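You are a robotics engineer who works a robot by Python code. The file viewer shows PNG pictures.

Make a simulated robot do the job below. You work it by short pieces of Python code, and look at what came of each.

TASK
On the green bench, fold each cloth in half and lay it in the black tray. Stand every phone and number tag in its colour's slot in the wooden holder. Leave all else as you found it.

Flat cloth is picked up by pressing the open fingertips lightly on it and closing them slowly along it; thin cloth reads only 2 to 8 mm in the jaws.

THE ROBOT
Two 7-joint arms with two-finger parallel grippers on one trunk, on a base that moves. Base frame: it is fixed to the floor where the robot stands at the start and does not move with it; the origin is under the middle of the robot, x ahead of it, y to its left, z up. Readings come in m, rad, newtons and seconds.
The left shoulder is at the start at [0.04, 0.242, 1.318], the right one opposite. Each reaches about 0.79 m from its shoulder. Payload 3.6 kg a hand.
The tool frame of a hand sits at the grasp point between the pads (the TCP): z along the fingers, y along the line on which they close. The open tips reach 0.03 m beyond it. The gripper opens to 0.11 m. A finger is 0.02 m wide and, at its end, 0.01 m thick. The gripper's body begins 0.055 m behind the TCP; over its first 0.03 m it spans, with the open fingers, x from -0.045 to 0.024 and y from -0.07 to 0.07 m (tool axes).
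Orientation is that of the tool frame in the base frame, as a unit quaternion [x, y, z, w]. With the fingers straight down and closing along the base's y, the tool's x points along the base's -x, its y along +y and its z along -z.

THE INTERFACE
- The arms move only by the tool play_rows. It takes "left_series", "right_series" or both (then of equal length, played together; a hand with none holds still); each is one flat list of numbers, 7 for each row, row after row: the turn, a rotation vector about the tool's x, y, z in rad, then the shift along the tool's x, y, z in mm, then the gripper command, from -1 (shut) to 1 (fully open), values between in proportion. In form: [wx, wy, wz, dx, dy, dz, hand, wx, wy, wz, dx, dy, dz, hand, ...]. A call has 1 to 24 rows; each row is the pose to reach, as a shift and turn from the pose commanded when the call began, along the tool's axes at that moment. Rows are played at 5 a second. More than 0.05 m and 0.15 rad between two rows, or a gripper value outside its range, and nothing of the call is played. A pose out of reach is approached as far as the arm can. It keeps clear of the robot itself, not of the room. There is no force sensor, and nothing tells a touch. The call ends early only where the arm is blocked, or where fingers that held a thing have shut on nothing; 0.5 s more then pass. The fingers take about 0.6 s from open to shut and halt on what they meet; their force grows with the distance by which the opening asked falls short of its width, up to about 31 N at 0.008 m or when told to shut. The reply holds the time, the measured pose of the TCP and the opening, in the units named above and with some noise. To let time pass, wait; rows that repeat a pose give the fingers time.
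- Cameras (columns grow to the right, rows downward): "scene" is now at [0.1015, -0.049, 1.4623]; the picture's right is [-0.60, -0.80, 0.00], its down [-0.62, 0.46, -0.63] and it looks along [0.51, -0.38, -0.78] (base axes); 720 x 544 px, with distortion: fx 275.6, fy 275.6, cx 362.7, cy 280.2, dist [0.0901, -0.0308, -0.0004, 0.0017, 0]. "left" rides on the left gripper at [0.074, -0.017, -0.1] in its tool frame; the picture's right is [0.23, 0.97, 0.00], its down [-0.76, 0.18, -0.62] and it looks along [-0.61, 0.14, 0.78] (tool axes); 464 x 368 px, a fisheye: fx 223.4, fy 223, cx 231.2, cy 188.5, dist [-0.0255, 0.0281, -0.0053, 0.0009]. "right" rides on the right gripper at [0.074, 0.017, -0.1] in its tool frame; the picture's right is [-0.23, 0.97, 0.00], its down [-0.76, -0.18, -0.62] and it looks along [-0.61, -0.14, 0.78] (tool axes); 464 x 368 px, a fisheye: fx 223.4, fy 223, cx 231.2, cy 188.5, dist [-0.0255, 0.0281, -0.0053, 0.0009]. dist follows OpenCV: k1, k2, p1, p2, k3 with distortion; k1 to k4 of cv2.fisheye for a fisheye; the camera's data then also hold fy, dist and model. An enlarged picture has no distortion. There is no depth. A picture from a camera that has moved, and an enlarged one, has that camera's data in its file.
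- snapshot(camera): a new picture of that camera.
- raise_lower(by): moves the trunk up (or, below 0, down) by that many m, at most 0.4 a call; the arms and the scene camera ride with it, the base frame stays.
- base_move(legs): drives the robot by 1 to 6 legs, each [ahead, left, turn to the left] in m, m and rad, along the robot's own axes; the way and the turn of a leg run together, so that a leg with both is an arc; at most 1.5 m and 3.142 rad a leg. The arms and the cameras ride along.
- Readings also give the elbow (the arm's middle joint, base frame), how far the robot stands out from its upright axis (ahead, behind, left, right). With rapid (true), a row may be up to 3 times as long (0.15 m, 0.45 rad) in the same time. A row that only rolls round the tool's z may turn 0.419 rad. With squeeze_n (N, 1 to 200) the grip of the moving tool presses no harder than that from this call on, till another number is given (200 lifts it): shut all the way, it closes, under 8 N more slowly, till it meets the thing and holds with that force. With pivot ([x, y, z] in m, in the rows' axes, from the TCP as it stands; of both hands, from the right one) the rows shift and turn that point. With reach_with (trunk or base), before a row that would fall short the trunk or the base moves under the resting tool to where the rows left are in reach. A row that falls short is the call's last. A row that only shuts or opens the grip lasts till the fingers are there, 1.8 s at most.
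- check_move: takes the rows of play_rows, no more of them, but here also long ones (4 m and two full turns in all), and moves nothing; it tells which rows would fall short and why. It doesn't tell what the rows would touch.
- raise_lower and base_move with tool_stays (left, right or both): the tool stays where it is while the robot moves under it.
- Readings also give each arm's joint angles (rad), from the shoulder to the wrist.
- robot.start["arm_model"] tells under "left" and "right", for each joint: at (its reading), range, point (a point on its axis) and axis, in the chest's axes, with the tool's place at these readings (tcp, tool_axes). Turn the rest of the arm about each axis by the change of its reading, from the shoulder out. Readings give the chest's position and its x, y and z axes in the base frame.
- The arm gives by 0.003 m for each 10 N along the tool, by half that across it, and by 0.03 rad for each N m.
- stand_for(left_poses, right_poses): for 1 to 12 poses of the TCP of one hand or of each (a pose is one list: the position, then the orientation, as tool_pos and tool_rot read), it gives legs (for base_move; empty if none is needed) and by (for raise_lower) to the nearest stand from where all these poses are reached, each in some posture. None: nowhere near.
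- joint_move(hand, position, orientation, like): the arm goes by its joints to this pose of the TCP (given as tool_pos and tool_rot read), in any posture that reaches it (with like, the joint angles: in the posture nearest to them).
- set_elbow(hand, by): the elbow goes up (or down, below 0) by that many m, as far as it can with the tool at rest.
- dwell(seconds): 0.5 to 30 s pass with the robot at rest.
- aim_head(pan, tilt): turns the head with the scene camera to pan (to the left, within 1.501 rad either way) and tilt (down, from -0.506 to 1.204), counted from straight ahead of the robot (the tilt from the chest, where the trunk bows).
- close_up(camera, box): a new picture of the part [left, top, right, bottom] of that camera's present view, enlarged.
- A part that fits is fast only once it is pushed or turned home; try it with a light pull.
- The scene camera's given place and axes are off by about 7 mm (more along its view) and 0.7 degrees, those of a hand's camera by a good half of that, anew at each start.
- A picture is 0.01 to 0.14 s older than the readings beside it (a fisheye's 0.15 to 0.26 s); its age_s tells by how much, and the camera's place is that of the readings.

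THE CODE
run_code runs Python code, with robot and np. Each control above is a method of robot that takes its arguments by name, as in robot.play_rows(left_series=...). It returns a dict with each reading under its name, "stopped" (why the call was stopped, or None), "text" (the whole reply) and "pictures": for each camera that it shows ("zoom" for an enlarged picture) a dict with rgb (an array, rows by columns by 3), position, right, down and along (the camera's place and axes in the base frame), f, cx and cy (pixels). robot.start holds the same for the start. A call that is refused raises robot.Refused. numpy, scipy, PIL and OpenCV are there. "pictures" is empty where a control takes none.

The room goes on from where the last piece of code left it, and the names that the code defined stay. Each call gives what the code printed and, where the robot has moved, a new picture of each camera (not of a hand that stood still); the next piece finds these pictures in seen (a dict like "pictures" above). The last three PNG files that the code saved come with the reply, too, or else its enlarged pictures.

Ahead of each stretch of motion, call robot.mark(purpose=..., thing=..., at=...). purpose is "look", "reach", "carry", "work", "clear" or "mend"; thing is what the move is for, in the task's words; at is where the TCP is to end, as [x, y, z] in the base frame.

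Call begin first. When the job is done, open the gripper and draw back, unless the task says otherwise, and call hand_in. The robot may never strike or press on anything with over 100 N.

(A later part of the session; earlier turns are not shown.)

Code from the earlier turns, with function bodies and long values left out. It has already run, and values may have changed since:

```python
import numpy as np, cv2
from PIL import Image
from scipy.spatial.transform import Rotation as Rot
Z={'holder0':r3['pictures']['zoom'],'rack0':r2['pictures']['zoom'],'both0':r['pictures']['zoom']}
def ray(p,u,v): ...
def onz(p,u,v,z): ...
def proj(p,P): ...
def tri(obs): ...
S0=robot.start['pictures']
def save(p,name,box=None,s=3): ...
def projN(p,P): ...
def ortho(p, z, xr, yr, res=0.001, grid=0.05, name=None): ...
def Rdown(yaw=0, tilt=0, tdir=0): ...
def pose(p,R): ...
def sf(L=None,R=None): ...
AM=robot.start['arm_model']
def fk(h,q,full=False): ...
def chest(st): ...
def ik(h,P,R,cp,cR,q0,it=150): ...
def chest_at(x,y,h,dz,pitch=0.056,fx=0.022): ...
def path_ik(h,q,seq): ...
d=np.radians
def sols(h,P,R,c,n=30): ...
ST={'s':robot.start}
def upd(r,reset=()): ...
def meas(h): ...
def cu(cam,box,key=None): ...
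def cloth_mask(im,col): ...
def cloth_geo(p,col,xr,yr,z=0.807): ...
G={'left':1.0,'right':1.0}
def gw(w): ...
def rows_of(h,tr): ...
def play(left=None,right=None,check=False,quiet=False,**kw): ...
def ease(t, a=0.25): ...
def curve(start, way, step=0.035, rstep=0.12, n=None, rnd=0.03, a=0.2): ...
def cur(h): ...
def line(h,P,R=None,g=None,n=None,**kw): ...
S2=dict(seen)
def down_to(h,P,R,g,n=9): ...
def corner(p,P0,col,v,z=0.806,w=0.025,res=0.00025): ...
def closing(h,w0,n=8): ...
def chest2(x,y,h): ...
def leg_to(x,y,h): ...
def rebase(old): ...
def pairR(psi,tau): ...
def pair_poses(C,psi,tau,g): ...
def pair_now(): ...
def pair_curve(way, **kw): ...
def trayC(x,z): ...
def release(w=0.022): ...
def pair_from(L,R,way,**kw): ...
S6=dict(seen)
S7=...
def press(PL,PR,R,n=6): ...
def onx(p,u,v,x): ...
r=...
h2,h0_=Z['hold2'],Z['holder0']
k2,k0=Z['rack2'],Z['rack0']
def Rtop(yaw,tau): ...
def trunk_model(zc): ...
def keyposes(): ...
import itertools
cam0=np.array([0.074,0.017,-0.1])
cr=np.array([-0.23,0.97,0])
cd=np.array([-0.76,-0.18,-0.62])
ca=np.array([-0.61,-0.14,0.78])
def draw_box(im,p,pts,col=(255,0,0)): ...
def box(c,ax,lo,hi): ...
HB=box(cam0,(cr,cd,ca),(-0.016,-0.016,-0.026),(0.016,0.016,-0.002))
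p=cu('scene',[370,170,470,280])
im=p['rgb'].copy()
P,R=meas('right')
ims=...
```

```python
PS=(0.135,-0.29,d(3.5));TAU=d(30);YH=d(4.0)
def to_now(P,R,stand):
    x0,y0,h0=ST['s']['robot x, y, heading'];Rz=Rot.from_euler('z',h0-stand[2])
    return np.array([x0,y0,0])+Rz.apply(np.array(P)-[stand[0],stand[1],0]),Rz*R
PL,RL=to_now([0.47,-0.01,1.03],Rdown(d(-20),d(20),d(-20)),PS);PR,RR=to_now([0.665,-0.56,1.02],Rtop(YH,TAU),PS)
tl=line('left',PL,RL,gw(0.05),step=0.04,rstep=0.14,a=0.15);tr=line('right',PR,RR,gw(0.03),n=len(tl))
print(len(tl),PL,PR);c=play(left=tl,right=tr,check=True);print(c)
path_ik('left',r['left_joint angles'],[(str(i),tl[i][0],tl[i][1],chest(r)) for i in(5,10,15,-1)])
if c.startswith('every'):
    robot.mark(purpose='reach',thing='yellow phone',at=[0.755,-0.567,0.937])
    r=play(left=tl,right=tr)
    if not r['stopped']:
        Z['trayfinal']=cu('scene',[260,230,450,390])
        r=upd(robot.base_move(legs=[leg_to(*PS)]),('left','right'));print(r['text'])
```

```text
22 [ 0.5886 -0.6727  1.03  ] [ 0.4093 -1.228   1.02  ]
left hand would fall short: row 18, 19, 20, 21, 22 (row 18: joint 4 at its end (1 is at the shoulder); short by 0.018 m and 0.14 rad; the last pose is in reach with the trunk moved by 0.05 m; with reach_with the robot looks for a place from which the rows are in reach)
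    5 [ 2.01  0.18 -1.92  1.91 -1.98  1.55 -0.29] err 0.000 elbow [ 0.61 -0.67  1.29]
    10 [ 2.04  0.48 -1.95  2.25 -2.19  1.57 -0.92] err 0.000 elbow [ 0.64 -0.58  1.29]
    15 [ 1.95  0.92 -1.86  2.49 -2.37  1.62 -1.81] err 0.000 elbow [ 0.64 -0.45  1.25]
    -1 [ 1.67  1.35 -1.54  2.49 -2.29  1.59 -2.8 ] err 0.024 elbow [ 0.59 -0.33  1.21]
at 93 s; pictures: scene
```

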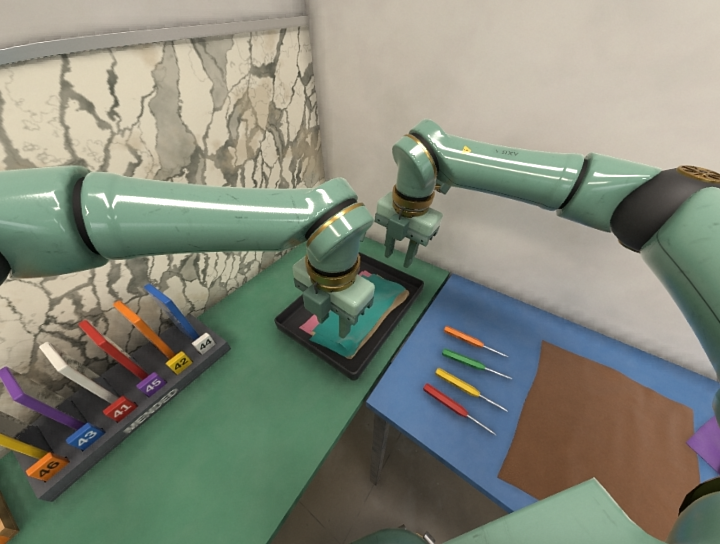

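```python
PL,RL=to_now([0.54,0.0,1.02],Rdown(d(-12),d(12),d(-12)),PS)
tl=line('left',PL,RL,G['left'],step=0.04,rstep=0.14,a=0.15);tr=line('right',PR,RR,gw(0.03),n=len(tl))
print(len(tl),PL,PR);c=play(left=tl,right=tr,check=True);print(c)
if c.startswith('every'):
    robot.mark(purpose='reach',thing='yellow phone',at=[0.755,-0.567,0.937])
    r=play(left=tl,right=tr)
    if not r['stopped']:
        Z['trayfinal']=cu('scene',[260,230,450,390])
        r=upd(robot.base_move(legs=[leg_to(*PS)]),('left','right'));print(r['text'])
```

```text
21 [ 0.6503 -0.7073  1.02  ] [ 0.4093 -1.228   1.02  ]
every row is in reach
left at [ 0.6498 -0.7074  1.0197] err mm [-0.5 -0.1 -0.3] rot err [ 0.001 -0.003 -0.002] w 0.0359 q [ 2.28  1.03 -2.26  2.22 -1.98  1.31 -2.66]
right at [ 0.4098 -1.2275  1.0212] err mm [0.5 0.5 1.2] rot err [ 0.003  0.001 -0.   ] w 0.03 q [ 1.62  1.15 -1.55  2.06 -2.47  1.46  0.56]
t: 100.5
left_tool_pos: [0.5402, 0.0051, 1.02]
left_tool_rot: [0.103, 0.989, -0.009, 0.105]
left_gripper_width: 0.0359
left_joint angles: [2.283, 1.028, -2.265, 2.215, -1.977, 1.314, -2.656]
left_elbow: [0.3261, 0.2291, 1.291]
right_tool_pos: [0.6684, -0.5528, 1.0209]
right_tool_rot: [0.966, 0.036, 0.257, -0.01]
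right_gripper_width: 0.03
right_joint angles: [1.621, 1.15, -1.55, 2.056, -2.468, 1.457, 0.562]
right_elbow: [0.388, -0.7808, 1.1959]
trunk travel left (down, up): [-0.323, 0.44]
robot x, y, heading: [0.1353, -0.2848, 0.067]
stands out: [0.55, 0.31, 0.57, 0.58]
chest position: [0.1807, -0.2805, 1.2097]
chest axes: [[0.9895, 0.0668, -0.1282], [-0.0673, 0.9977, 0.0007], [0.128, 0.0079, 0.9917]]
head pan, tilt: [-0.302, 0.799]
at 101 s; pictures: scene, right, left, 155_zoom.png
```

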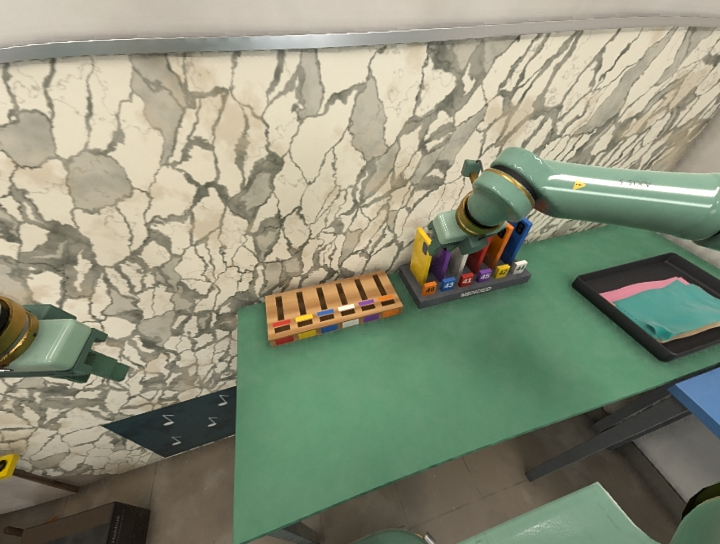

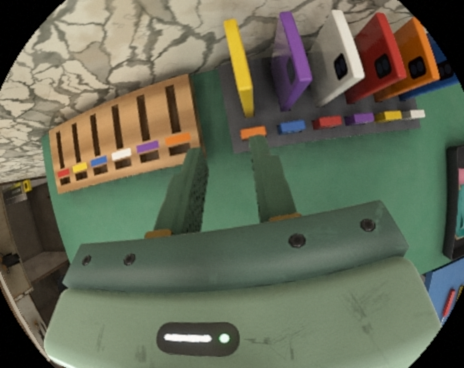

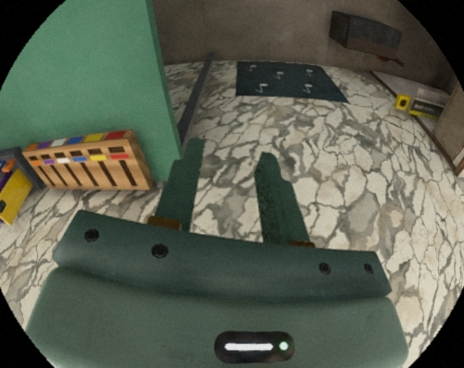

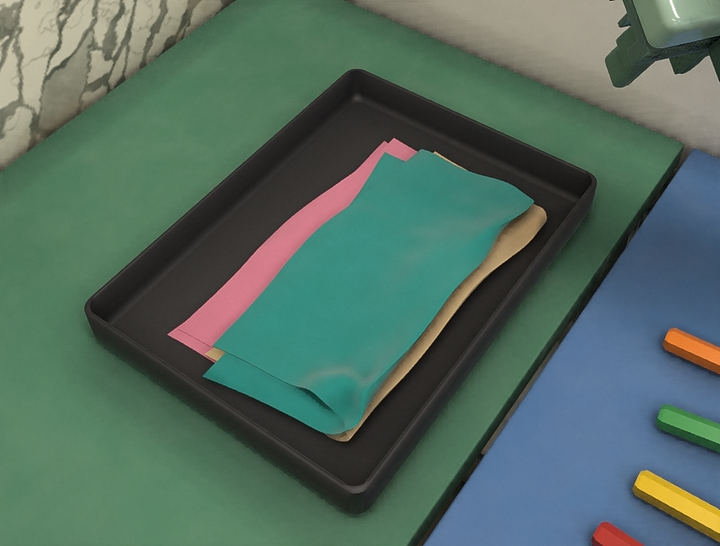

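```python
cu('right',[110,60,220,170],'hR10');cu('right',[40,90,150,200],'hR10b');cu('right',[210,0,360,160],'kR10');cu('right',[320,0,464,144],'kR10b')
cu('scene',[255,255,410,360],'hS10');cu('scene',[392,205,542,318],'kS10');cu('left',[15,115,165,205],'hL10')
def big(p,s=2): return np.array(Image.fromarray(p['rgb']).resize((p['rgb'].shape[1]*s,p['rgb'].shape[0]*s),Image.BICUBIC))
Image.fromarray(big(Z['kR10'])).save('a.png');Image.fromarray(big(Z['hR10'])).save('b.png')
ims=[ortho(Z[k],0.824,(0.64,0.83),(-0.52,-0.15),0.0004,0.02) for k in('hR10','hS10','hL10')]
Image.fromarray(np.vstack(ims)).save('c.png')
```

```text
at 101 s; pictures: a.png, b.png, c.png
```

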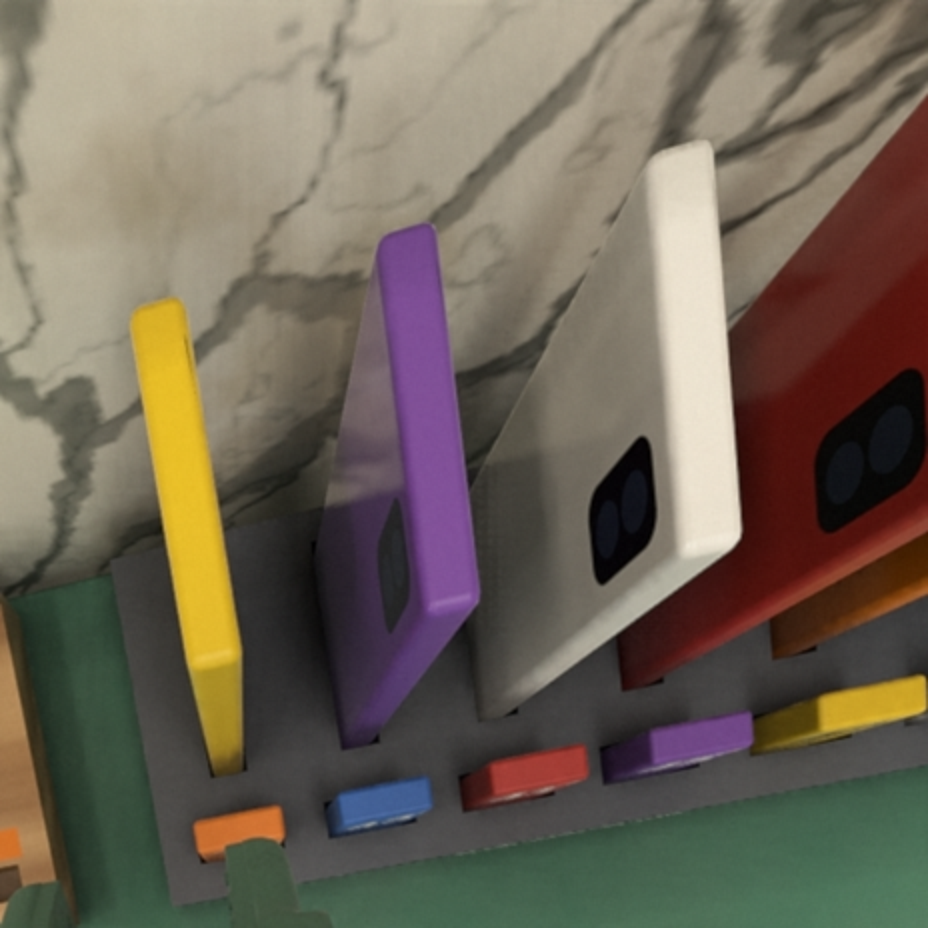

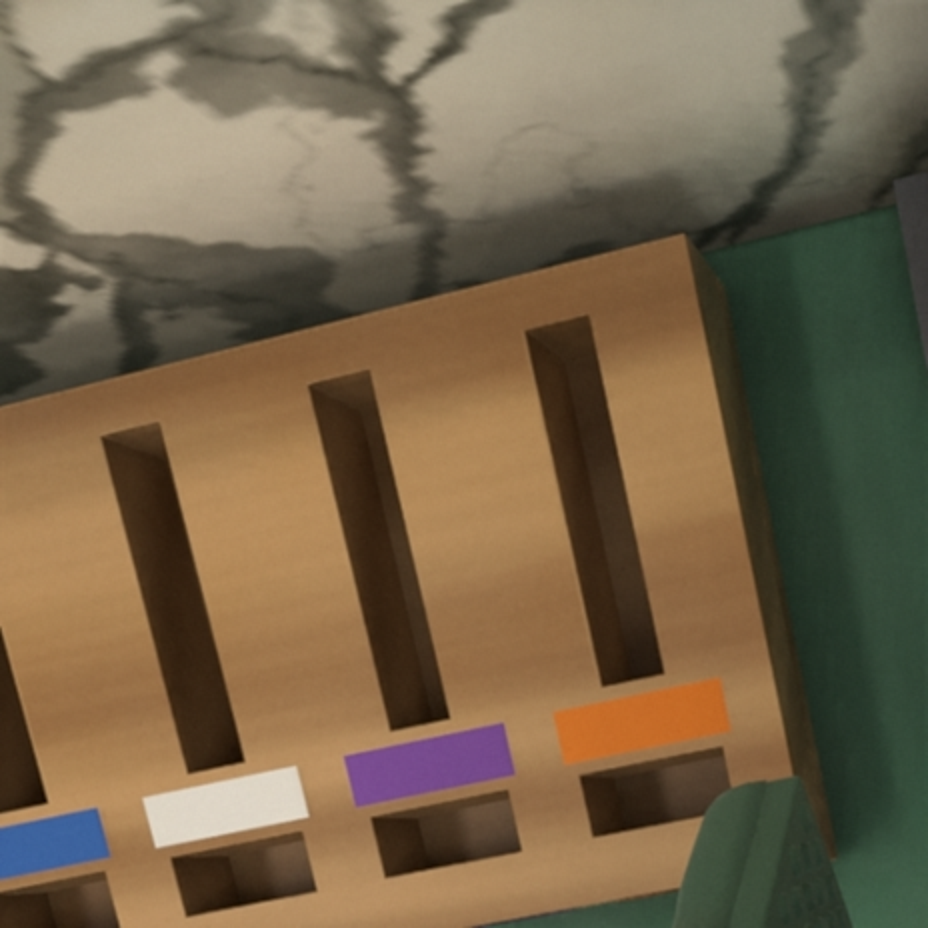

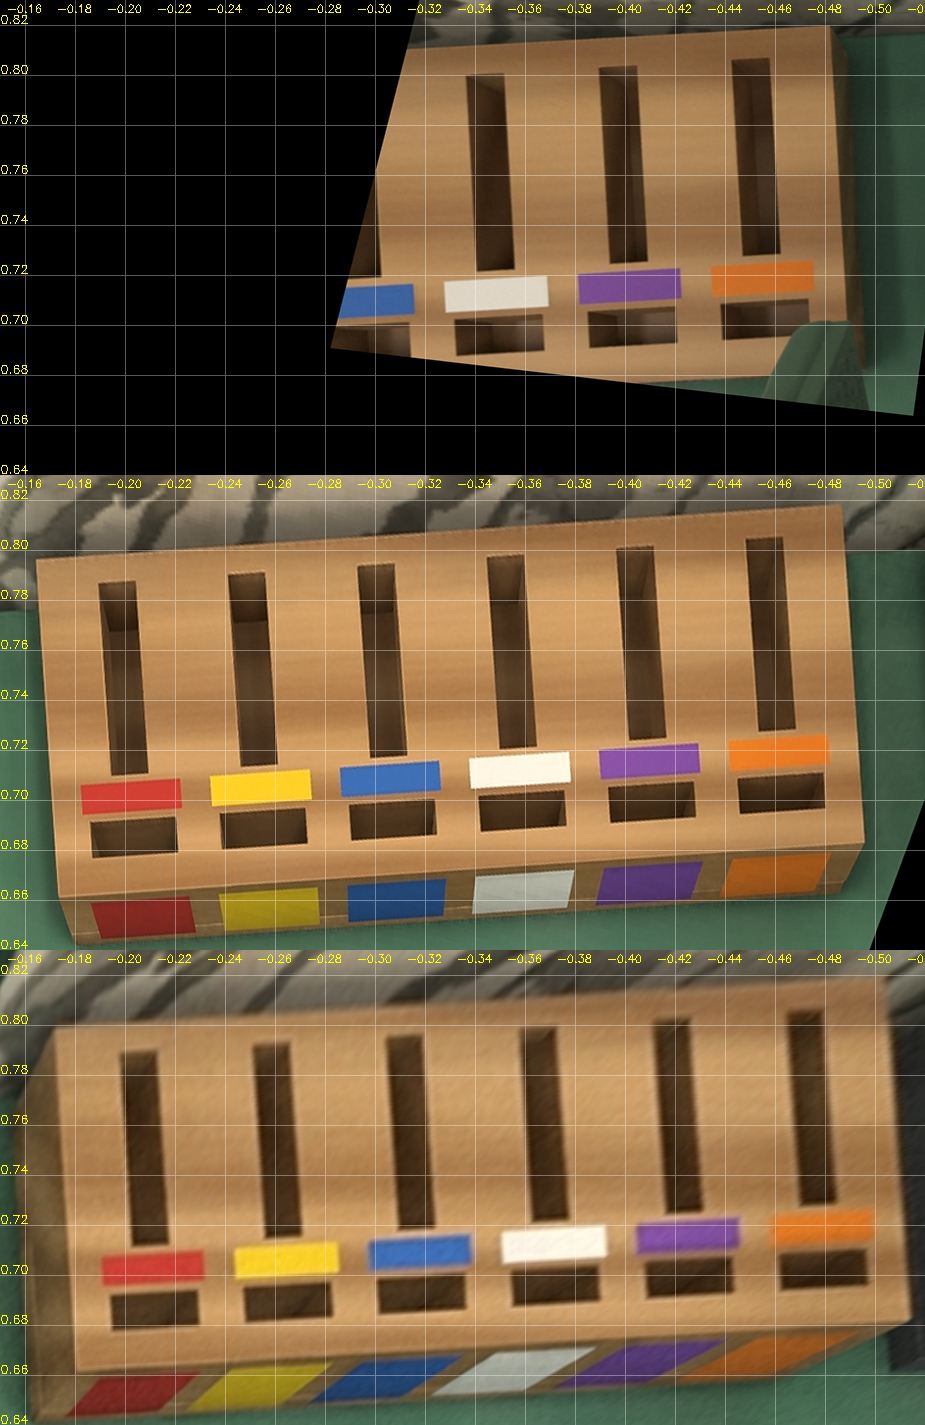

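```python
from scipy.optimize import least_squares
from scipy.ndimage import map_coordinates,gaussian_filter
HD=dict(p=0.052,wp=0.0146,lp=0.077,wt=0.0346,lt=0.0142,ot=0.064,wl=0.04,ll=0.012,ol=0.0475)
def rect(cx,cy,lx,ly,z=0):
    c=[(cx-lx/2,cy-ly/2),(cx+lx/2,cy-ly/2),(cx+lx/2,cy+ly/2),(cx-lx/2,cy+ly/2)]
    return [(np.array([*c[i],z]),np.array([*c[(i+1)%4],z])) for i in range(4)]
def holder_pts(D,slots=range(6),labels=True,skip=()):
    # frame: x to the wall, y left, origin at the centre of the row of phone slots, on the top face
    P=[];N=[];K=[]
    for i in slots:
        y=(2.5-i)*D['p']
        for kind,rc_ in (('p',rect(0,y,D['lp'],D['wp'])),('t',rect(-D['ot'],y,D['lt'],D['wt'])))+((('l',rect(-D['ol'],y,D['ll'],D['wl'])),) if labels else ()):
            if (kind,i) in skip: continue
            for j,(a,b) in enumerate(rc_):
                n={'p':(12,4),'t':(4,7),'l':(3,7)}[kind][j%2];t=(b-a)/np.linalg.norm(b-a)
                for s in np.linspace(0.18,0.82,n) if n<10 else np.linspace(0.05,0.95,n):
                    P.append(a+s*(b-a));N.append([t[1],-t[0],0]);K.append(kind)
    return np.array(P),np.array(N),np.array(K)
def xf(x,P):  # x: position, yaw, then optional pitch, roll
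    R=Rot.from_euler('ZYX',[x[3],x[4] if len(x)>4 else 0,x[5] if len(x)>5 else 0]);return R.apply(P)+np.array(x[:3])
def uvN(p,P): return np.stack(projN(p,P),-1)
def find_edges(p,Pw,Pn,K,rad_m,thr=10):
    im=p.get('_g')
    if im is None: im=p['_g']=gaussian_filter(p['rgb'].astype(float),(0.8,0.8,0))
    uv=uvN(p,Pw);uo=uvN(p,Pn)-uv   # Pn is 1 mm outward
    return im,uv,uo
def edge_obs(p,x,P,N,K,rad_mm,thr=12):
    im=p.get('_g')
    if im is None: im=p['_g']=gaussian_filter(p['rgb'].astype(float),(0.8,0.8,0))
    T=np.cross([0,0,1.],N)
    uv=uvN(p,xf(x,P));uo=uvN(p,xf(x,P+N*.001))-uv;ut=uvN(p,xf(x,P+T*.001))-uv
    ut/=np.linalg.norm(ut,axis=1,keepdims=True);n=np.c_[-ut[:,1],ut[:,0]];sc_=(n*uo).sum(1);n*=np.sign(sc_)[:,None];sc_=np.abs(sc_)
    H,W=im.shape[:2];idx=[];O=[]
    for i in range(len(P)):
        R_=max(2.5,rad_mm*sc_[i]);s=np.arange(-R_-1.5,R_+1.51,0.25);q=uv[i]+s[:,None]*n[i]
        if q.min()<1 or q[:,0].max()>W-2 or q[:,1].max()>H-2: continue
        v=np.mean([np.stack([map_coordinates(im[...,c],[q[:,1]+k*ut[i,1],q[:,0]+k*ut[i,0]],order=1,mode='nearest') for c in range(3)],-1) for k in(-1.5,0,1.5)],0)
        dv=v[12:]-v[:-12];ss=s[6:-6];out=v[12:];ins=v[:-12]
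        if K[i] in 'pt':
            g=dv.sum(1)/3*(out[:,0]>out[:,1]*1.12)*(ins[:,0]>ins[:,1]*1.05)*(ins[:,1]>ins[:,2])
        elif K[i]=='r': g=dv.sum(1)/3
        else: g=np.linalg.norm(dv,axis=1)/1.7*(out[:,0]>out[:,1]*1.12)*(out[:,1]>out[:,2])
        j=int(np.argmax(g))
        if g[j]<thr or j<2 or j>len(g)-3: continue
        w=np.clip(g-0.6*g[j],0,None)*(np.abs(ss-ss[j])<3)
        idx.append(i);O.append(uv[i]+n[i]*(w@ss)/w.sum())
    idx=np.array(idx,int);return idx,np.array(O),n[idx],sc_[idx]
def fit_holder(ps,x0,free=(0,1,2,3),D=None,rads=(5,2.5,1.2,0.8),skip=(),slots=range(6),labels=True,verbose=True,prior=None):
    D=D or HD;P,N,K=holder_pts(D,slots,labels,skip);x=np.array(list(x0)+[0,0],float)[:6];free=list(free)
    for rad in rads:
        ob=[edge_obs(p,x,P,N,K,rad) for p in ps]
        def res(v):
            y=x.copy();y[free]=v
            return np.concatenate([((uvN(p,xf(y,P[i]))-O)*n).sum(1) for p,(i,O,n,s) in zip(ps,ob) if len(i)])
        s=least_squares(res,x[free],loss='cauchy',f_scale=max(0.4,rad*0.6),x_scale=0.001);x[free]=s.x
    if verbose: print('fit',np.round(x[:3],4),np.round(np.degrees(x[3:]),2),'n',len(s.fun),'mad px %.2f'%np.median(np.abs(s.fun)))
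    return x,ob
FH={}
for nm,ps,x0 in(('R10',[Z['hR10'],Z['hR10b']],[0.759,-0.320,0.824]),('S10',[Z['hS10']],[0.758,-0.329,0.824]),('L10',[Z['hL10']],[0.759,-0.342,0.824]),('S2',[Z['hold2']],[0.754,-0.329,0.829]),('L8',[Z['holdL8']],[0.757,-0.329,0.829]),('L1',[Z['holdL1']],[0.751,-0.331,0.829])):
    print(nm,end=' ');x,ob=fit_holder(ps,x0+[d(3.8)]);x,ob=fit_holder(ps,x,free=range(6),rads=(1,0.8));FH[nm]=(ps,x,ob)
```

```text
R10 fit [ 0.758  -0.3255  0.8322] [3.25 0.   0.  ] n 602 mad px 0.30
fit [ 0.7582 -0.3248  0.8311] [3.34 0.27 0.32] n 602 mad px 0.24
S10 fit [ 0.7586 -0.3287  0.823 ] [3.89 0.   0.  ] n 441 mad px 0.16
fit [ 0.7585 -0.3287  0.823 ] [ 3.87  0.04 -0.01] n 441 mad px 0.16
L10 fit [ 0.7515 -0.3317  0.8313] [3.57 0.   0.  ] n 412 mad px 0.24
fit [ 0.7523 -0.3333  0.8299] [ 3.26  0.7  -0.25] n 413 mad px 0.15
S2 fit [ 0.7584 -0.3287  0.8229] [3.88 0.   0.  ] n 441 mad px 0.15
fit [ 0.7584 -0.3287  0.8229] [ 3.87  0.02 -0.02] n 441 mad px 0.15
L8 fit [ 0.7565 -0.3277  0.8292] [3.57 0.   0.  ] n 409 mad px 0.18
fit [ 0.7559 -0.3282  0.83  ] [ 3.32 -0.05 -0.49] n 412 mad px 0.16
L1 fit [ 0.752  -0.3309  0.8285] [3.9 0.  0. ] n 319 mad px 0.27
fit [ 0.7517 -0.3311  0.8278] [ 3.36  0.84 -0.63] n 319 mad px 0.12
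at 101 s; pictures: none, as the robot has not moved
```

```python
keys=['wp','lp','wt','lt','ot','wl','ll','ol']
def resD(v):
    D=dict(HD);D.update(zip(keys,v));P,N,K=holder_pts(D);out=[]
    for nm in('R10','S10','S2','L1'):
        ps,x,ob=FH[nm]
        out+=[((uvN(p,xf(x,P[i]))-O)*n).sum(1) for p,(i,O,n,s) in zip(ps,ob)]
    return np.concatenate(out)
s=least_squares(resD,[HD[k] for k in keys],loss='cauchy',f_scale=0.4,x_scale=0.001);HD.update(zip(keys,s.x));print({k:round(v,5) for k,v in HD.items()})
def to_local(x,p,u,v,z=0):
    R=Rot.from_euler('ZYX',x[3:6]);o,dd=ray(p,u,v);o=R.inv().apply(o-x[:3]);dd=R.inv().apply(dd);return o+dd*(z-o[2])/dd[2]
xS=FH['S2'][1];print([to_local(xS,h2,*uv) for uv in((584,77),(672,253),(45,422),(18,212))])
def draw_segs(p,segs,s=2,col=(0,255,255),im=None):
    im=big(p,s).copy() if im is None else im
    for a,b in segs:
        uv=(uvN(p,np.linspace(a,b,8))+0.5)*s-0.5
        cv2.polylines(im,[np.round(uv*16).astype(np.int32)],False,col,1,cv2.LINE_AA,4)
    return im
def boxsegs(c,h):
    pts=[np.array(c)+np.array([h[k]*(1 if i>>k&1 else -1) for k in range(3)]) for i in range(8)]
    return [(pts[i],pts[i|b]) for i in range(8) for b in(1,2,4) if not i&b]
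PH=dict(w=0.072,t=0.0096,top=0.13,bot=-0.02);TG=dict(w=0.030,t=0.009,top=0.03,bot=-0.02)
def rack_segs(x,phones=range(6),tags=range(6),outline=(-0.086,0.049,0.162)):
    S=rect((outline[0]+outline[1])/2,0,outline[1]-outline[0],2*outline[2])
    for i in range(6):
        y=(2.5-i)*HD['p'];S+=rect(0,y,HD['lp'],HD['wp'])+rect(-HD['ot'],y,HD['lt'],HD['wt'])
        if i in phones:S+=boxsegs([0,y,PH['top']/2],[PH['w']/2,PH['t']/2,PH['top']/2])
        if i in tags:S+=boxsegs([-HD['ot'],y,TG['top']/2],[TG['t']/2,TG['w']/2,TG['top']/2])
    return [(xf(x,a),xf(x,b)) for a,b in S]
xR=FH['R10'][1]
p=Z['kR10'];print([to_local(xR,p,u/2,v/2) for u,v in((111,560),(175,906),(213,777),(246,771),(343,750),(379,743),(481,722),(518,713),(623,690),(663,683),(777,660),(816,651))])
```

```text
{'p': 0.052, 'wp': np.float64(0.01484), 'lp': np.float64(0.07713), 'wt': np.float64(0.03439), 'lt': np.float64(0.01426), 'ot': np.float64(0.06389), 'wl': np.float64(0.04002), 'll': np.float64(0.01206), 'ol': np.float64(0.04763)}
[array([ 0.0489, -0.1612,  0.    ]), array([-0.0858, -0.1617,  0.    ]), array([-0.0855,  0.1614,  0.    ]), array([0.0497, 0.1615, 0.    ])]
[array([ 0.0497, -0.2085, -0.    ]), array([-0.0857, -0.2093,  0.    ]), array([-0.0383, -0.2335,  0.    ]), array([-0.0386, -0.2467,  0.    ]), array([-0.0383, -0.285 ,  0.    ]), array([-0.0385, -0.2988,  0.    ]), array([-0.0387, -0.3371,  0.    ]), array([-0.0382, -0.3508,  0.    ]), array([-0.0379, -0.3884,  0.    ]), array([-0.0383, -0.4023,  0.    ]), array([-0.0386, -0.4412,  0.    ]), array([-0.0384, -0.4541,  0.    ])]
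at 101 s; pictures: none, as the robot has not moved
```

```python
def rack_of(x):
    y=x.copy();y[:3]=xf(x,np.array([0,-0.370,0]));return y
def obj_segs(x,kind,i,dx=0,dy=0):
    y=(2.5-i)*HD['p']+dy
    S=boxsegs([dx,y,PH['top']/2],[PH['w']/2,PH['t']/2,PH['top']/2]) if kind=='p' else boxsegs([dx-HD['ot'],y,TG['top']/2],[TG['t']/2,TG['w']/2,TG['top']/2])
    return [(xf(x,a),xf(x,b)) for a,b in S]
PH['top']=0.129;TG['top']=0.034
Image.fromarray(draw_segs(Z['kR10'],rack_segs(rack_of(xR)))).save('a.png')
q=cu('scene',[400,215,490,312]);Z['kS10b']=q
Image.fromarray(draw_segs(Z['rack2'],rack_segs(rack_of(FH['S2'][1])))).save('b.png')
```

```text
at 101 s; pictures: a.png, b.png
```

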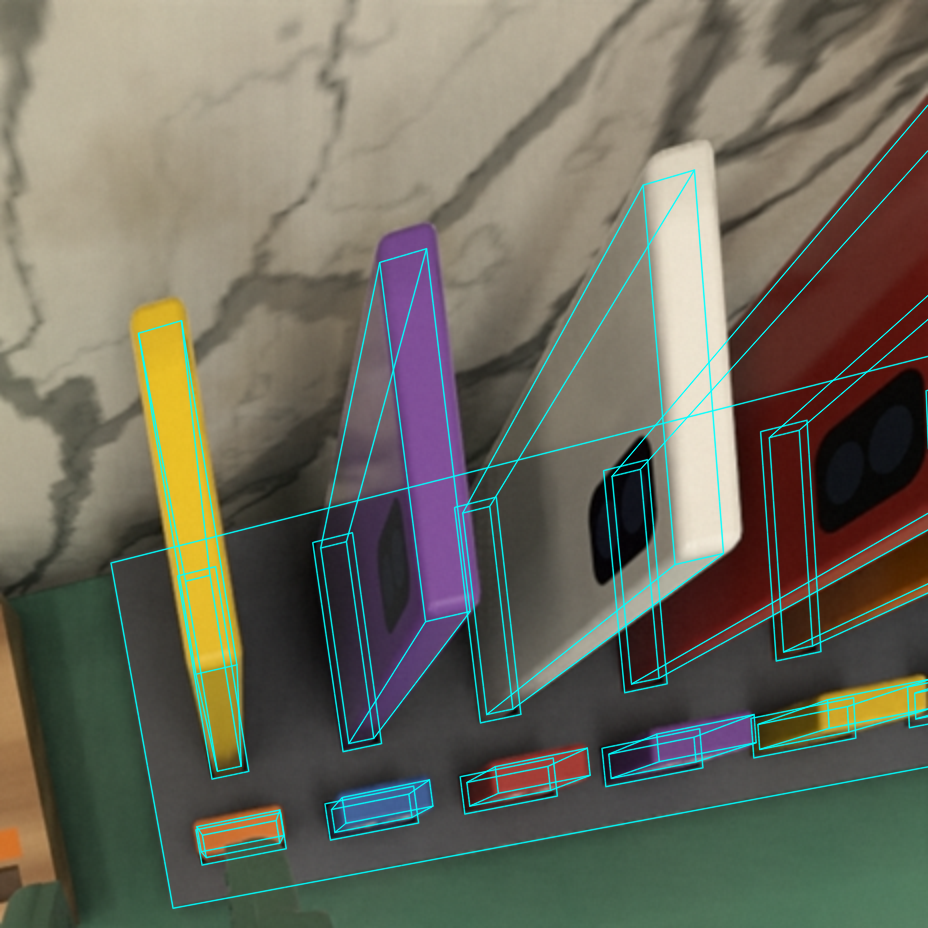

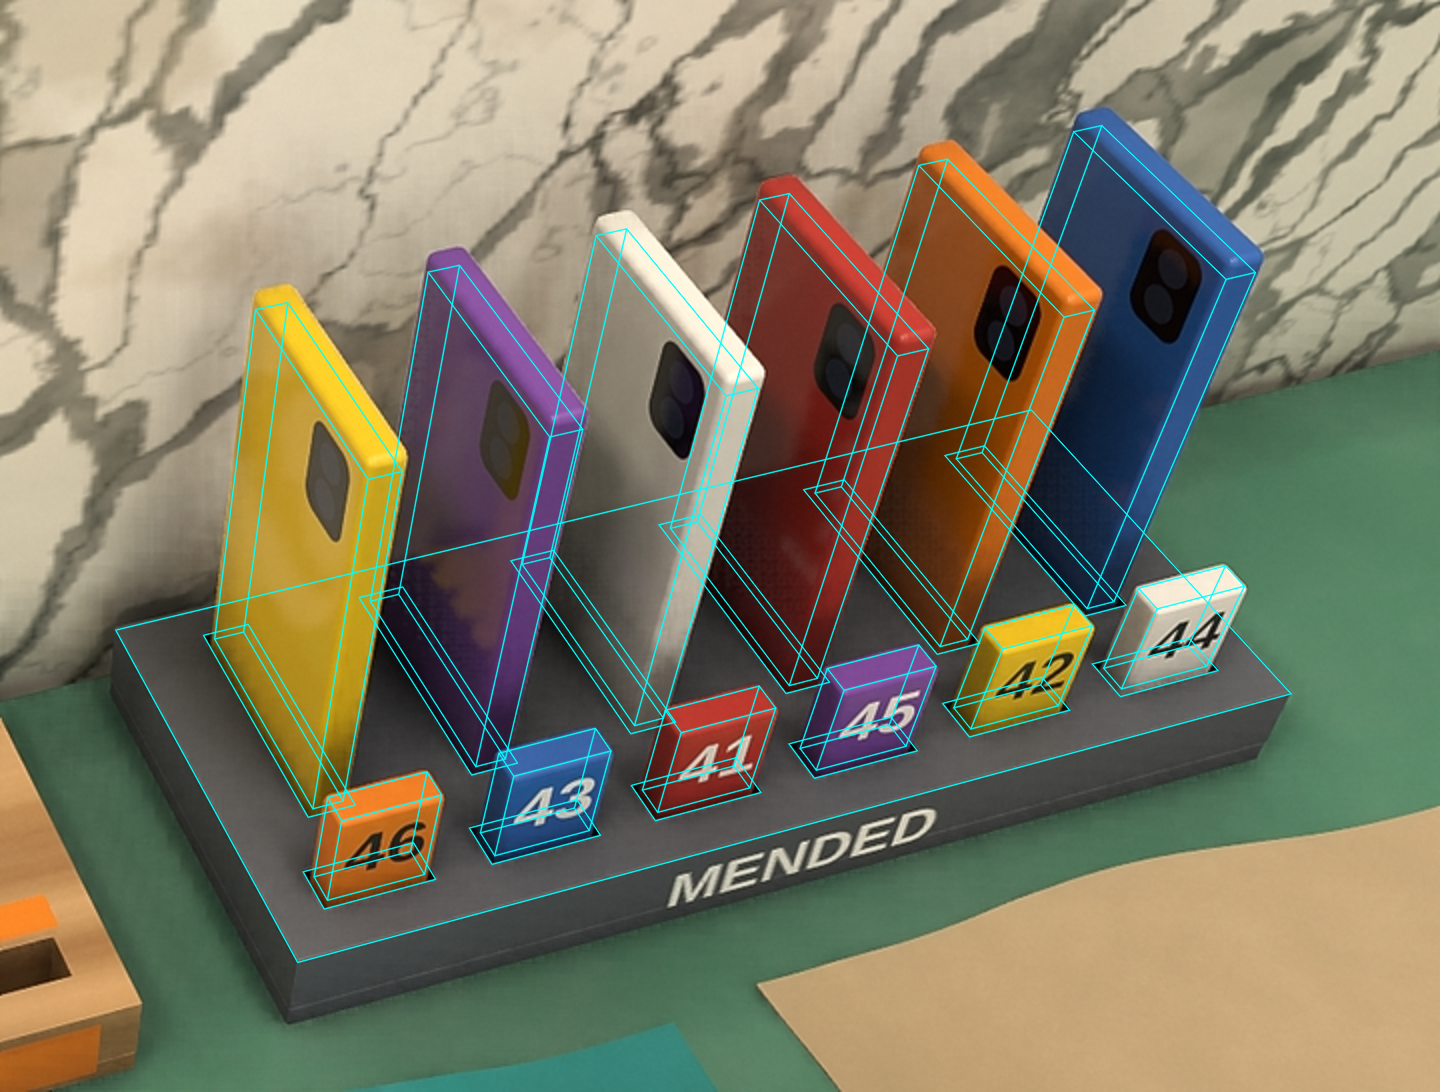

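```python
PH.update(w=0.073,t=0.011,top=0.135,bot=-0.020);TG.update(t=0.010,top=0.034)
Image.fromarray(draw_segs(Z['kR10'],rack_segs(rack_of(xR)))).save('a.png')
def tool_of(p):
    # tool pose that goes with a right-camera picture
    Rc=np.c_[p['right'],p['down'],p['along']];Rt=Rc@RC_T.T
    return np.array(p['position'])-Rt@PC_T,Rot.from_matrix(Rt)
p0=S0['right'];P0=np.array(robot.start['right_tool_pos']);R0=Rot.from_quat(robot.start['right_tool_rot'])
pp=seen['right'];P1,R1=meas('right')
for p_,P_,R_ in((p0,P0,R0),(pp,P1,R1)):
    print(R_.inv().apply(p_['position']-P_),(R_.inv().as_matrix()@np.c_[p_['right'],p_['down'],p_['along']]).T)
PC_T=R1.inv().apply(pp['position']-P1);RC_T=R1.inv().as_matrix()@np.c_[pp['right'],pp['down'],pp['along']]
f=cu('right',[140,120,310,250],'fing')
w=0.030
S=boxsegs([0,w/2+0.005,0.0],[0.01,0.005,0.03])+boxsegs([0,-w/2-0.005,0.0],[0.01,0.005,0.03])
Image.fromarray(draw_segs(f,[(P1+R1.apply(a),P1+R1.apply(b)) for a,b in S])).save('b.png')
print(np.round(Z['kR10']['along'],4),np.round(pp['along'],4),Z['kR10']['position'],pp['position'])
```

```text
[ 0.0738  0.0168 -0.1011] [[-0.2255  0.9742  0.0012]
 [-0.7615 -0.1756 -0.624 ]
 [-0.6077 -0.1416  0.7814]]
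[ 0.0735  0.0176 -0.1007] [[-0.2271  0.9739 -0.0002]
 [-0.7619 -0.1777 -0.623 ]
 [-0.6066 -0.1413  0.7823]]
[-0.1479  0.1314 -0.9802] [-0.1479  0.1314 -0.9802] [ 0.6834 -0.5694  1.1448] [ 0.6834 -0.5694  1.1448]
at 101 s; pictures: a.png, b.png
```

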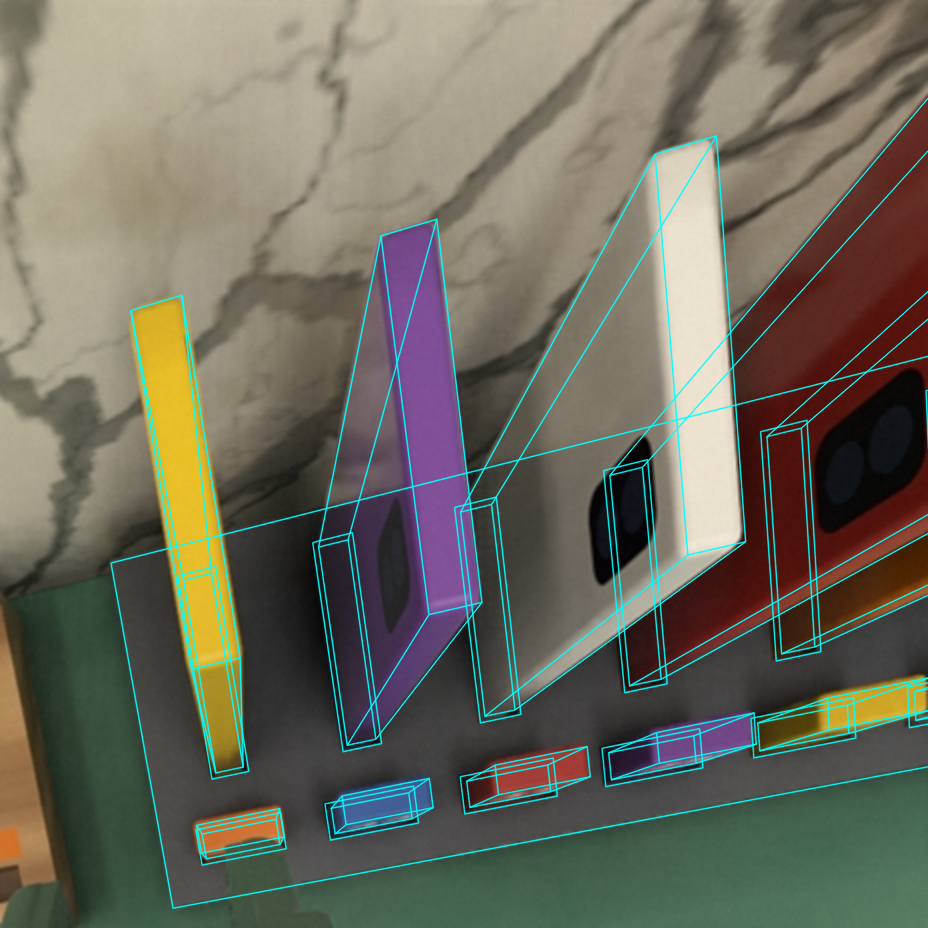

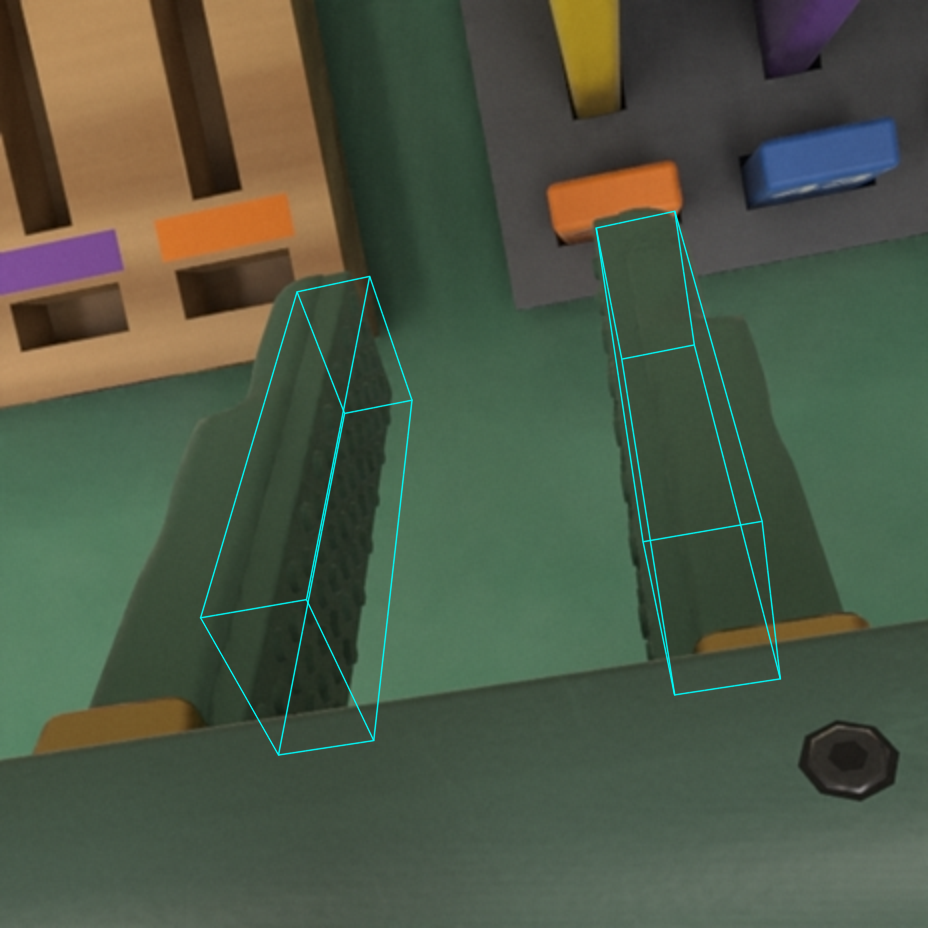

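```python
HUE=dict(yellow=24,purple=137,red=0,orange=12,blue=108)
def colscore(v,col):
    v=np.clip(v,0,255).astype(np.float32)/255;h=cv2.cvtColor(v.reshape(-1,1,3),cv2.COLOR_RGB2HSV).reshape(v.shape)
    H,S,V=h[...,0]/2,h[...,1],h[...,2]
    if col=='white': return np.clip((0.33-S)/0.15,0,1)*V*1.4
    dh=np.abs((H-HUE[col]+90)%180-90);tol=dict(yellow=7,orange=7,red=8,blue=16,purple=22)[col]
    return np.clip(1.5-dh/tol,0,1)*S*np.clip(V/0.2,0,1)
def seg_hits(o,Q,c,R,h):
    # do the segments o->Q cross the box (centre c, rotation R, half sizes h)?
    a=R.inv().apply(o-c);b=R.inv().apply(Q-c);dd=b-a;dd[np.abs(dd)<1e-9]=1e-9
    t1=(-np.array(h)-a)/dd;t2=(np.array(h)-a)/dd
    lo=np.minimum(t1,t2).max(1);hi=np.maximum(t1,t2).min(1);return (lo<hi)&(lo<0.985)&(hi>0)
def hand_boxes(p,w):
    P,R=tool_of(p);B=[]
    for s in(1,-1):
        B.append((P+R.apply([0,s*(w/2+0.0055)-0.0016,0.022]),R,(0.0115,0.007,0.0095)))
        B.append((P+R.apply([0,s*(w/2+0.010)-0.0016,-0.022]),R,(0.0115,0.012,0.037)))
    B.append((P+R.apply([-0.01,0,-0.08]),R,(0.037,0.075,0.027)));return B
def halfs(kind): return np.array([PH['w'],PH['t'],PH['top']-PH['bot']])/2 if kind=='p' else np.array([TG['t'],TG['w'],TG['top']-TG['bot']])/2
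def RX(x): return Rot.from_euler('ZYX',x[3:6])
def sil_pts(x,h,o,rho=0.002,ds=0.004):
    # x: pose of the box's bottom centre
    R=RX(x);ol=R.inv().apply(o-x[:3])-[0,0,h[2]];P=[];N=[];T=[]
    for k in range(3):
        i,j=[a for a in range(3) if a!=k]
        for si in(1,-1):
            for sj in(1,-1):
                e=np.zeros(3);e[i]=si*(h[i]-rho);e[j]=sj*(h[j]-rho);v=e-ol;v[k]=0;L=np.linalg.norm(v);v/=L
                t=np.eye(3)[k]
                for sg in(1,-1):
                    n=sg*np.cross(t,v);n=n*np.sqrt(1-(rho/L)**2)-v*rho/L
                    if n[i]*si>=-0.02 and n[j]*sj>=-0.02:
                        m=max(4,int(2*h[k]/ds))
                        for s in np.linspace(-(h[k]-rho*1.2),h[k]-rho*1.2,m): P.append(e+t*s+n*rho+[0,0,h[2]]);N.append(n);T.append(t)
    return np.array(P),np.array(N),np.array(T)
def sil_obs(p,x,kind,col,rad,occl,zmin,ds):
    key='_c'+col
    if key not in p: p[key]=gaussian_filter(colscore(gaussian_filter(p['rgb'].astype(float),(0.6,0.6,0)),col),0.5)
    im=p[key];o=np.array(p['position']);P,N,T=sil_pts(x,halfs(kind),o,ds=ds)
    ok=P[:,2]>zmin;Q=xf(x,P+N*0.0008)
    for b in occl: ok&=~seg_hits(o,Q,*b)
    P,N,T=P[ok],N[ok],T[ok]
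    uv=uvN(p,xf(x,P));uo=uvN(p,xf(x,P+N*.001))-uv;ut=uvN(p,xf(x,P+T*.001))-uv;ut/=np.linalg.norm(ut,axis=1,keepdims=True)
    n=np.c_[-ut[:,1],ut[:,0]];sc_=(n*uo).sum(1);n*=np.sign(sc_)[:,None];sc_=np.abs(sc_);H,W=im.shape;idx=[];O=[]
    for i in range(len(P)):
        R_=max(2.5,rad*sc_[i]);s=np.arange(-R_-1.5,R_+1.51,0.25);q=uv[i]+s[:,None]*n[i]
        if q.min()<1 or q[:,0].max()>W-2 or q[:,1].max()>H-2: continue
        v=np.mean([map_coordinates(im,[q[:,1]+k*ut[i,1],q[:,0]+k*ut[i,0]],order=1,mode='nearest') for k in(-1,0,1)],0)
        g=v[:-12]-v[12:];ss=s[6:-6];j=int(np.argmax(g))
        if g[j]<0.10 or j<2 or j>len(g)-3: continue
        w=np.clip(g-0.6*g[j],0,None)*(np.abs(ss-ss[j])<3);idx.append(i);O.append(uv[i]+n[i]*(w@ss)/w.sum())
    idx=np.array(idx,int);return P[idx],np.array(O).reshape(-1,2),n[idx],sc_[idx]
def fit_obj(ps,x0,kind,col,sig,occl=(),zmin=-1,rads=(4,2.5,1.2,0.8),verbose=True):
    x0=np.array(x0,float);x=x0.copy();sig=np.array(sig,float)
    for rad in rads:
        ob=[sil_obs(p,x,kind,col,rad,occl,zmin,0.003 if kind=='p' else 0.0012) for p in ps]
        def res(y):
            e=np.concatenate([((uvN(p,xf(y,P))-O)*n).sum(1)/s for p,(P,O,n,s) in zip(ps,ob) if len(P)])
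            c=max(0.25,rad*0.3);e=np.sign(e)*c*np.sqrt(np.log1p((e/c)**2))
            return np.r_[e/0.6,(y-x0)/sig]
        s=least_squares(res,x,x_scale=0.001);x=s.x
    if verbose: print(col,kind,'shift mm',np.round((x-x0)[:3]*1000,1),'ang',np.round(np.degrees(x[3:]),2),'n',len(s.fun)-6,'mad mm %.2f'%(0.6*np.median(np.abs(s.fun[:-6]))))
    return x,ob
def body_segs(x,kind):
    h=halfs(kind);return [(xf(x,a),xf(x,b)) for a,b in boxsegs([0,0,h[2]],h)]
def dots(im,O,s=2,col=(255,0,0)):
    for u in O: cv2.circle(im,tuple(int(round(v)) for v in (u+0.5)*s-0.5),2,col,-1)
    return im
def slot_pose(x,kind,i,dz=0):
    y=x.copy();y[:3]=xf(x,np.array([0 if kind=='p' else -HD['ot'],(2.5-i)*HD['p'],-0.020+dz]));return y
x,ob=fit_obj([Z['kR10']],slot_pose(rack_of(xR),'p',0),'p','yellow',[.004,.004,.002,.01,.003,.003],hand_boxes(Z['kR10'],0.03),zmin=0.022)
x1,ob1=fit_obj([Z['kR10']],slot_pose(rack_of(xR),'p',1),'p','purple',[.004,.004,.002,.01,.003,.003],hand_boxes(Z['kR10'],0.03),zmin=0.022)
x2,ob2=fit_obj([Z['kR10']],slot_pose(rack_of(xR),'p',2),'p','white',[.004,.004,.002,.01,.003,.003],hand_boxes(Z['kR10'],0.03),zmin=0.022)
im=draw_segs(Z['kR10'],body_segs(x,'p')+body_segs(x1,'p')+body_segs(x2,'p'))
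for o in(ob,ob1,ob2): dots(im,o[0][1])
Image.fromarray(im).save('a.png');print(x)
```

```text
yellow p shift mm [-10.9   0.3   0.2] ang [3.39 0.22 0.36] n 84 mad mm 0.17
purple p shift mm [-0.8  0.7  2.3] ang [4.   0.19 0.44] n 81 mad mm 0.09
white p shift mm [-1.3  2.8  4.2] ang [3.89 0.16 0.47] n 104 mad mm 0.11
[ 0.7612 -0.564   0.81    0.0592  0.0038  0.0063]
at 101 s; pictures: a.png
```

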